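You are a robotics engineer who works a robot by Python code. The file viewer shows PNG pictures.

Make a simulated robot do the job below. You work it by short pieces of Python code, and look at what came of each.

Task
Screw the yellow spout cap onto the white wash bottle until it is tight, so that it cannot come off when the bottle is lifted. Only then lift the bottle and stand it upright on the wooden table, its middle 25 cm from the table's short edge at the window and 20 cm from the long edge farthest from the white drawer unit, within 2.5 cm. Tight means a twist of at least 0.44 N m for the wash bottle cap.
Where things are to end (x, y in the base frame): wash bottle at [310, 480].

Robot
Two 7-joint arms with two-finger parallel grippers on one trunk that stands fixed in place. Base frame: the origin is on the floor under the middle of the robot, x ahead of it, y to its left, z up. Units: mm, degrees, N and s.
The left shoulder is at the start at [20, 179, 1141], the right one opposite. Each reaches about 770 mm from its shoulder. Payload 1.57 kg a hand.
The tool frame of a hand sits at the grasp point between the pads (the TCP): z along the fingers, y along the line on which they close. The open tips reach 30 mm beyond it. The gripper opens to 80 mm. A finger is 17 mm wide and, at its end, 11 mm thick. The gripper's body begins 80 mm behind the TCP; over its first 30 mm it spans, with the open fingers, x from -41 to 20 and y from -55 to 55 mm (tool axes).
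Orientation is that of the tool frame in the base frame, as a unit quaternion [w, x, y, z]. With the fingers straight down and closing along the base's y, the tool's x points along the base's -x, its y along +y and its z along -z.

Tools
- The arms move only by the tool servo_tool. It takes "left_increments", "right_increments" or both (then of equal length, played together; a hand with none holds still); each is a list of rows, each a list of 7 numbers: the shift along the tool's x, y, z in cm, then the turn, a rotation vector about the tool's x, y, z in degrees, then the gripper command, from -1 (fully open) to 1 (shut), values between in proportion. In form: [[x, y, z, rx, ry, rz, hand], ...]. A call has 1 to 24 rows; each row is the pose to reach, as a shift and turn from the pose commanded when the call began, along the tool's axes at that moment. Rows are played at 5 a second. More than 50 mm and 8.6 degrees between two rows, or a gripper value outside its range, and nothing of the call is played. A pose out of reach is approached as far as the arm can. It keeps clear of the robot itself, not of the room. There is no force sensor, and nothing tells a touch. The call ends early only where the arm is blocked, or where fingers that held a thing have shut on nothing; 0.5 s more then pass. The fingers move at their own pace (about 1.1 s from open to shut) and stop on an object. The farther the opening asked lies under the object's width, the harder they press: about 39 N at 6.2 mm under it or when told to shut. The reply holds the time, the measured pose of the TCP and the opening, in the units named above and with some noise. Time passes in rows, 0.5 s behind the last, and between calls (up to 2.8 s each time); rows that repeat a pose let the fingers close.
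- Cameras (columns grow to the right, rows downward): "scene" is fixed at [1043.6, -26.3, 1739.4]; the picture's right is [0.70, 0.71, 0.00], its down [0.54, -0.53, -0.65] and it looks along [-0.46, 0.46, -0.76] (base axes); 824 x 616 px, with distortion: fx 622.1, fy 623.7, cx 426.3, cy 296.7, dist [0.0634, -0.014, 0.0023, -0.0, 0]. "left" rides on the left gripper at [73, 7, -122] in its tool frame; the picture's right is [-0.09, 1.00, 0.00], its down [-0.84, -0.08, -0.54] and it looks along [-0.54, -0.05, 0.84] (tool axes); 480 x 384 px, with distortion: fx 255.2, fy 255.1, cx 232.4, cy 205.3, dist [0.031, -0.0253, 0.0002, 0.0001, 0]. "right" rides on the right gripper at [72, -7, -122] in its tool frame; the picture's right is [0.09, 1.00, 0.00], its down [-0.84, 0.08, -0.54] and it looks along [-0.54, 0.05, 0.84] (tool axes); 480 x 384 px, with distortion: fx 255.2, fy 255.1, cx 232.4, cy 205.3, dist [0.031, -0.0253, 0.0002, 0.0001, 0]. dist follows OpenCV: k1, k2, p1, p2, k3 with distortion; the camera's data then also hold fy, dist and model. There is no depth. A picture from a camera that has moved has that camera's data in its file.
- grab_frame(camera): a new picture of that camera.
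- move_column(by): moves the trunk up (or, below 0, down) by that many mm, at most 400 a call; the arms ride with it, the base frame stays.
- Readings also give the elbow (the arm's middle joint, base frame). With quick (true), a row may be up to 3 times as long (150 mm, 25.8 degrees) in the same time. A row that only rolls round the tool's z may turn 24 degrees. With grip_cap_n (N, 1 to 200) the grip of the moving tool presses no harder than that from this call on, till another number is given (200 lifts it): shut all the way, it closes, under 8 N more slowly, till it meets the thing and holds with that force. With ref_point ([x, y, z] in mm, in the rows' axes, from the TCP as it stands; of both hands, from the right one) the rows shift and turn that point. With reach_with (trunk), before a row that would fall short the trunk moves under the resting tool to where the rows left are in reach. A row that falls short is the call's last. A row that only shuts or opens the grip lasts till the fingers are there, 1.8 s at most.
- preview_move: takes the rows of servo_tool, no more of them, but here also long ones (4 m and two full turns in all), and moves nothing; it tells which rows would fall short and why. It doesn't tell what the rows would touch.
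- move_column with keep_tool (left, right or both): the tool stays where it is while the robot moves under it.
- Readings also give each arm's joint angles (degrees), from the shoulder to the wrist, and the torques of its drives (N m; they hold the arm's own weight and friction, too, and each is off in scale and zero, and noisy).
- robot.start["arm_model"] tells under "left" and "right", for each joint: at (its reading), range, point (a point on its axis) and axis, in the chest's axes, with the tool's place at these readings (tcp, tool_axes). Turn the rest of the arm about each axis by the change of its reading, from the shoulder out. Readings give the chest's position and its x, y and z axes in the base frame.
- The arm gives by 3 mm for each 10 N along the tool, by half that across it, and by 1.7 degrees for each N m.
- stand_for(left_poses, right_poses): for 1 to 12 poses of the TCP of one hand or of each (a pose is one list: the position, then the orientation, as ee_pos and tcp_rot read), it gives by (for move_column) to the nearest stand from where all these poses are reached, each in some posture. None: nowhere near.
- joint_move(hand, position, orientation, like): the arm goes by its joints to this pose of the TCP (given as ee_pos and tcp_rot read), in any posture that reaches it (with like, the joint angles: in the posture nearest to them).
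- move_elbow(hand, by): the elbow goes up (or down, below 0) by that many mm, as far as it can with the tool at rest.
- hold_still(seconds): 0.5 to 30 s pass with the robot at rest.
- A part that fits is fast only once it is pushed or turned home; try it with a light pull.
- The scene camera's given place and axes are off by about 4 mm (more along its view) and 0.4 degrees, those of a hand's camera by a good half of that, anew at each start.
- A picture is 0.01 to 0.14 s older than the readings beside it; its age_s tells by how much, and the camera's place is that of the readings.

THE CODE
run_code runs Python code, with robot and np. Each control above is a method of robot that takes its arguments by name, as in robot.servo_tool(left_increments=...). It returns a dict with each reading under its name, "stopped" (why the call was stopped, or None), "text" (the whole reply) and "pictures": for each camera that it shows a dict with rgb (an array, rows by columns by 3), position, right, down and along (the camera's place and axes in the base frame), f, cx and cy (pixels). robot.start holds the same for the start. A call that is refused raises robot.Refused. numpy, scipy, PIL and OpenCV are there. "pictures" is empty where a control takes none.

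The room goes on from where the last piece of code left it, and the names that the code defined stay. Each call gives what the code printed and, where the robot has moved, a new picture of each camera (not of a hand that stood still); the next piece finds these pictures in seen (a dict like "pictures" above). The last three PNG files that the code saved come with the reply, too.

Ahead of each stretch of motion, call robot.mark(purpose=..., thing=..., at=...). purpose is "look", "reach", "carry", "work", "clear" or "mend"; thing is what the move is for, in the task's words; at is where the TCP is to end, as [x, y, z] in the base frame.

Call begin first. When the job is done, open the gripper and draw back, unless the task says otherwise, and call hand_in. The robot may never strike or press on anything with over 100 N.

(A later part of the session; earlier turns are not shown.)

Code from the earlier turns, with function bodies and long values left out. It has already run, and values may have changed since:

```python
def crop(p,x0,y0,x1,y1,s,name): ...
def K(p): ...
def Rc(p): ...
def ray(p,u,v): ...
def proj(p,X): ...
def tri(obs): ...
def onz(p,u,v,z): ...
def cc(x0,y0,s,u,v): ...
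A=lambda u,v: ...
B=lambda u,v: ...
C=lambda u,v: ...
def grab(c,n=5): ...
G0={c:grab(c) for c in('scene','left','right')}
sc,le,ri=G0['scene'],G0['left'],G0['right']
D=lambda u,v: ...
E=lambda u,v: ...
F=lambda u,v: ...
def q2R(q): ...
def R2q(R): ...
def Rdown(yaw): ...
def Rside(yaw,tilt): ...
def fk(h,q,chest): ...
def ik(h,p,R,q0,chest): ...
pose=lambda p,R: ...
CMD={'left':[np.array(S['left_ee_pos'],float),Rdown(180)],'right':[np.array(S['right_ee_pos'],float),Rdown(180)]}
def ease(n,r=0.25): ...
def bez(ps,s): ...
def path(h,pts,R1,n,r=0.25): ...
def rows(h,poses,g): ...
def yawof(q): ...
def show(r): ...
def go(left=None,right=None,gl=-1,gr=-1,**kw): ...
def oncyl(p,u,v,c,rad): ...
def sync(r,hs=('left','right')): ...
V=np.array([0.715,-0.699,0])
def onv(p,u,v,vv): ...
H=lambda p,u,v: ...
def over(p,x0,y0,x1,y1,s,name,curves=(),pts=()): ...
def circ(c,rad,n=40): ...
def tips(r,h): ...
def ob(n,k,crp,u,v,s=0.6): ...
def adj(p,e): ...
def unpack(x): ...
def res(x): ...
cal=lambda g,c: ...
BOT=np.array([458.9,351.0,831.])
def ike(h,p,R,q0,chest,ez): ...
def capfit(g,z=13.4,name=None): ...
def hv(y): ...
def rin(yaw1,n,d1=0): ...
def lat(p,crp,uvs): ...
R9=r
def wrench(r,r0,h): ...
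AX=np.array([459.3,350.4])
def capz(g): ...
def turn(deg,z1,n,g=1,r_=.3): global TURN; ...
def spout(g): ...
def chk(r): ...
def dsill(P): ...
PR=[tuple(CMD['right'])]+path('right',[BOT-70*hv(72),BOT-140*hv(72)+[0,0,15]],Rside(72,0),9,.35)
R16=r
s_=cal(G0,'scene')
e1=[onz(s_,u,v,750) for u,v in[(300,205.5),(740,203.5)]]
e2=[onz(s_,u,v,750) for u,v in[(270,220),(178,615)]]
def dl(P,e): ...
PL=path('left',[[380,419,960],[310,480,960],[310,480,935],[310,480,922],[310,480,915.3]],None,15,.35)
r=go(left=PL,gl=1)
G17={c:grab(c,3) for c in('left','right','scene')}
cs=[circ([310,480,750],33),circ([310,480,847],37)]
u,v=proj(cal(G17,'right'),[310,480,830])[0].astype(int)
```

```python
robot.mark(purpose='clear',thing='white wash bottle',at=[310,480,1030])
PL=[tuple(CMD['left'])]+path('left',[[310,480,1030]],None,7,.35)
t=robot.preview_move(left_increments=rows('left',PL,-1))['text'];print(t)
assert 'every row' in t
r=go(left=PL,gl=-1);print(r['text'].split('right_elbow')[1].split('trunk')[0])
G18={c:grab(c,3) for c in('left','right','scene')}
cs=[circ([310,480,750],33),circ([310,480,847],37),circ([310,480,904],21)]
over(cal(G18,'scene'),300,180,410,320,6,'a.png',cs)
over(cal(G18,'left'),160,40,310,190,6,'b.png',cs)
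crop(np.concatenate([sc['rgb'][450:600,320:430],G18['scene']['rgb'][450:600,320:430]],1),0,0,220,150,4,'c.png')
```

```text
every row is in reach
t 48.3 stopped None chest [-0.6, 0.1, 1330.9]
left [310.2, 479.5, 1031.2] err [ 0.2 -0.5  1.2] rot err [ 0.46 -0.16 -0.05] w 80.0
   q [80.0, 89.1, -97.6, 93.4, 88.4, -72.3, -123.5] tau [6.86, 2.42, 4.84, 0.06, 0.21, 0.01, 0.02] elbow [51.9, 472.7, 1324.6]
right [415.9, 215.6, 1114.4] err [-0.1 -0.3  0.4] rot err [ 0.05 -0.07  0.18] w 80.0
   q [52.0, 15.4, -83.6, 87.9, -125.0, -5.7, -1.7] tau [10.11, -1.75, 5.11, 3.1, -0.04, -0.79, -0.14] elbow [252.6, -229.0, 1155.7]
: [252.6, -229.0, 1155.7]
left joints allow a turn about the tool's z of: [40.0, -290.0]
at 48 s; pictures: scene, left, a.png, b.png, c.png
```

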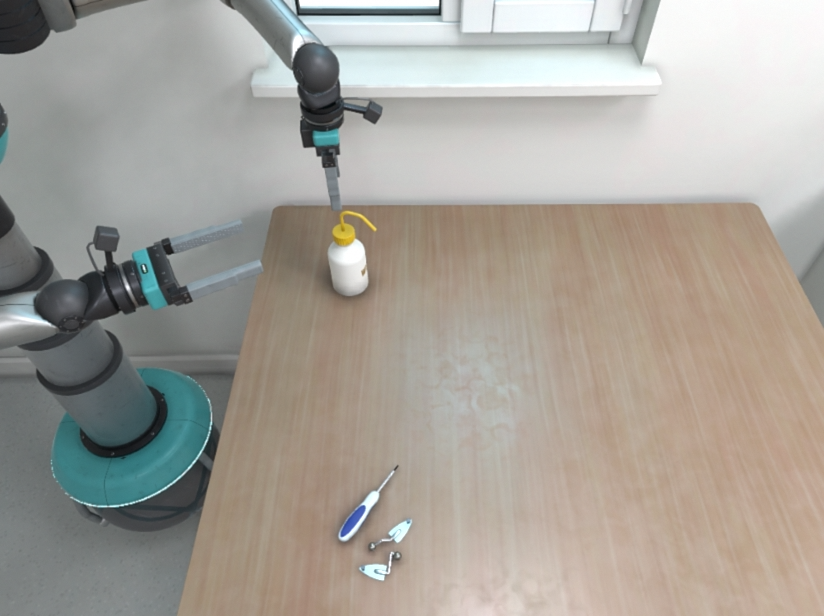

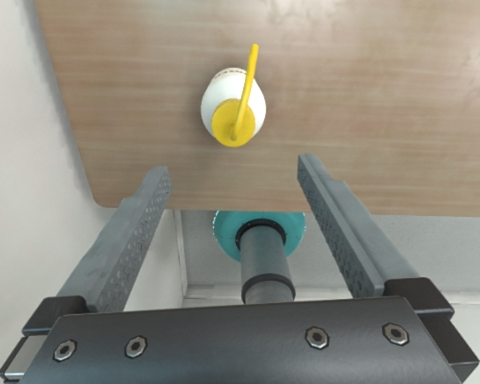

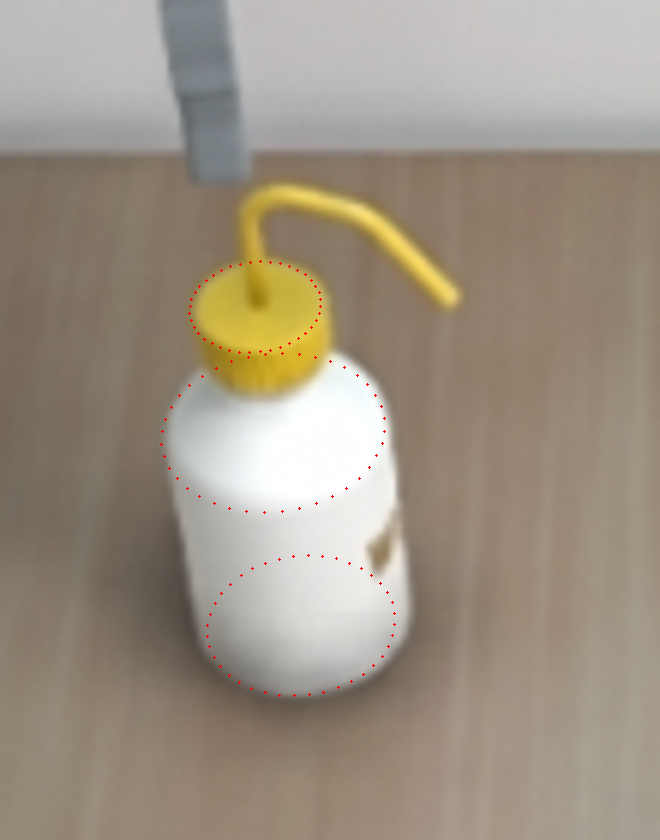

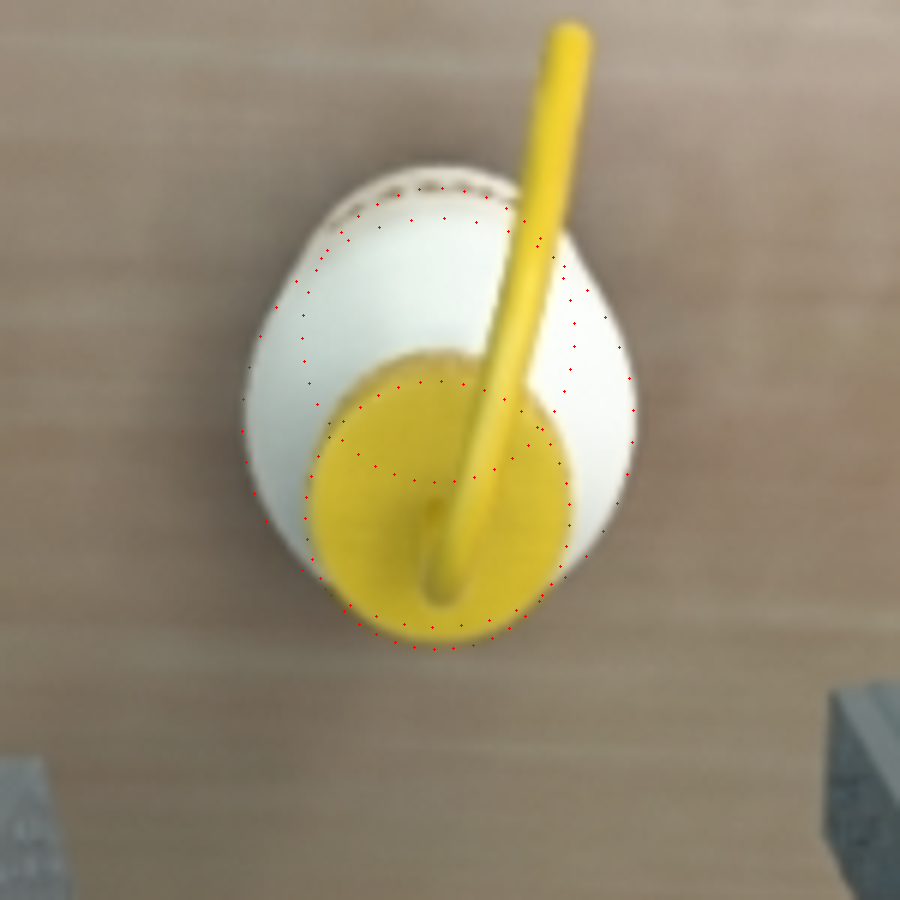

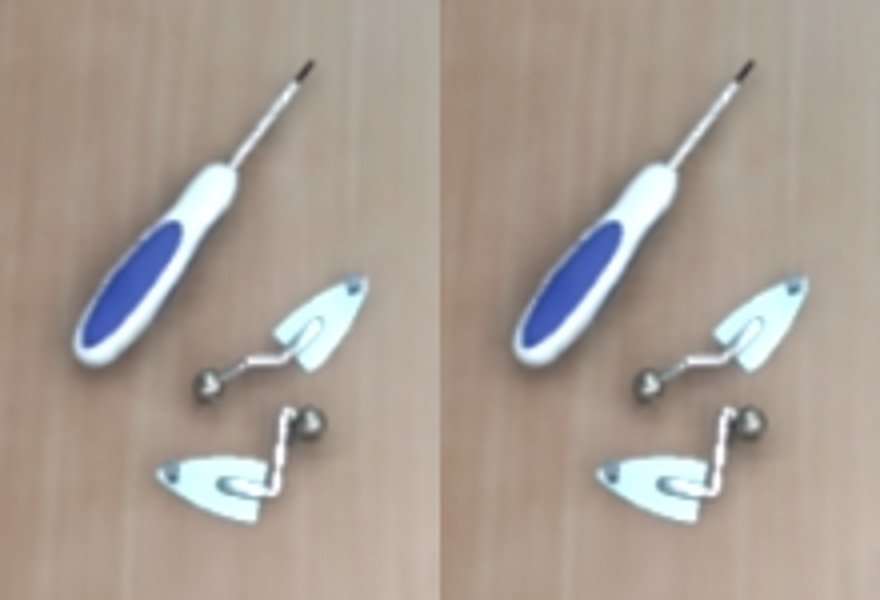

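Request:
hand_in()

```text
Handed in.
```

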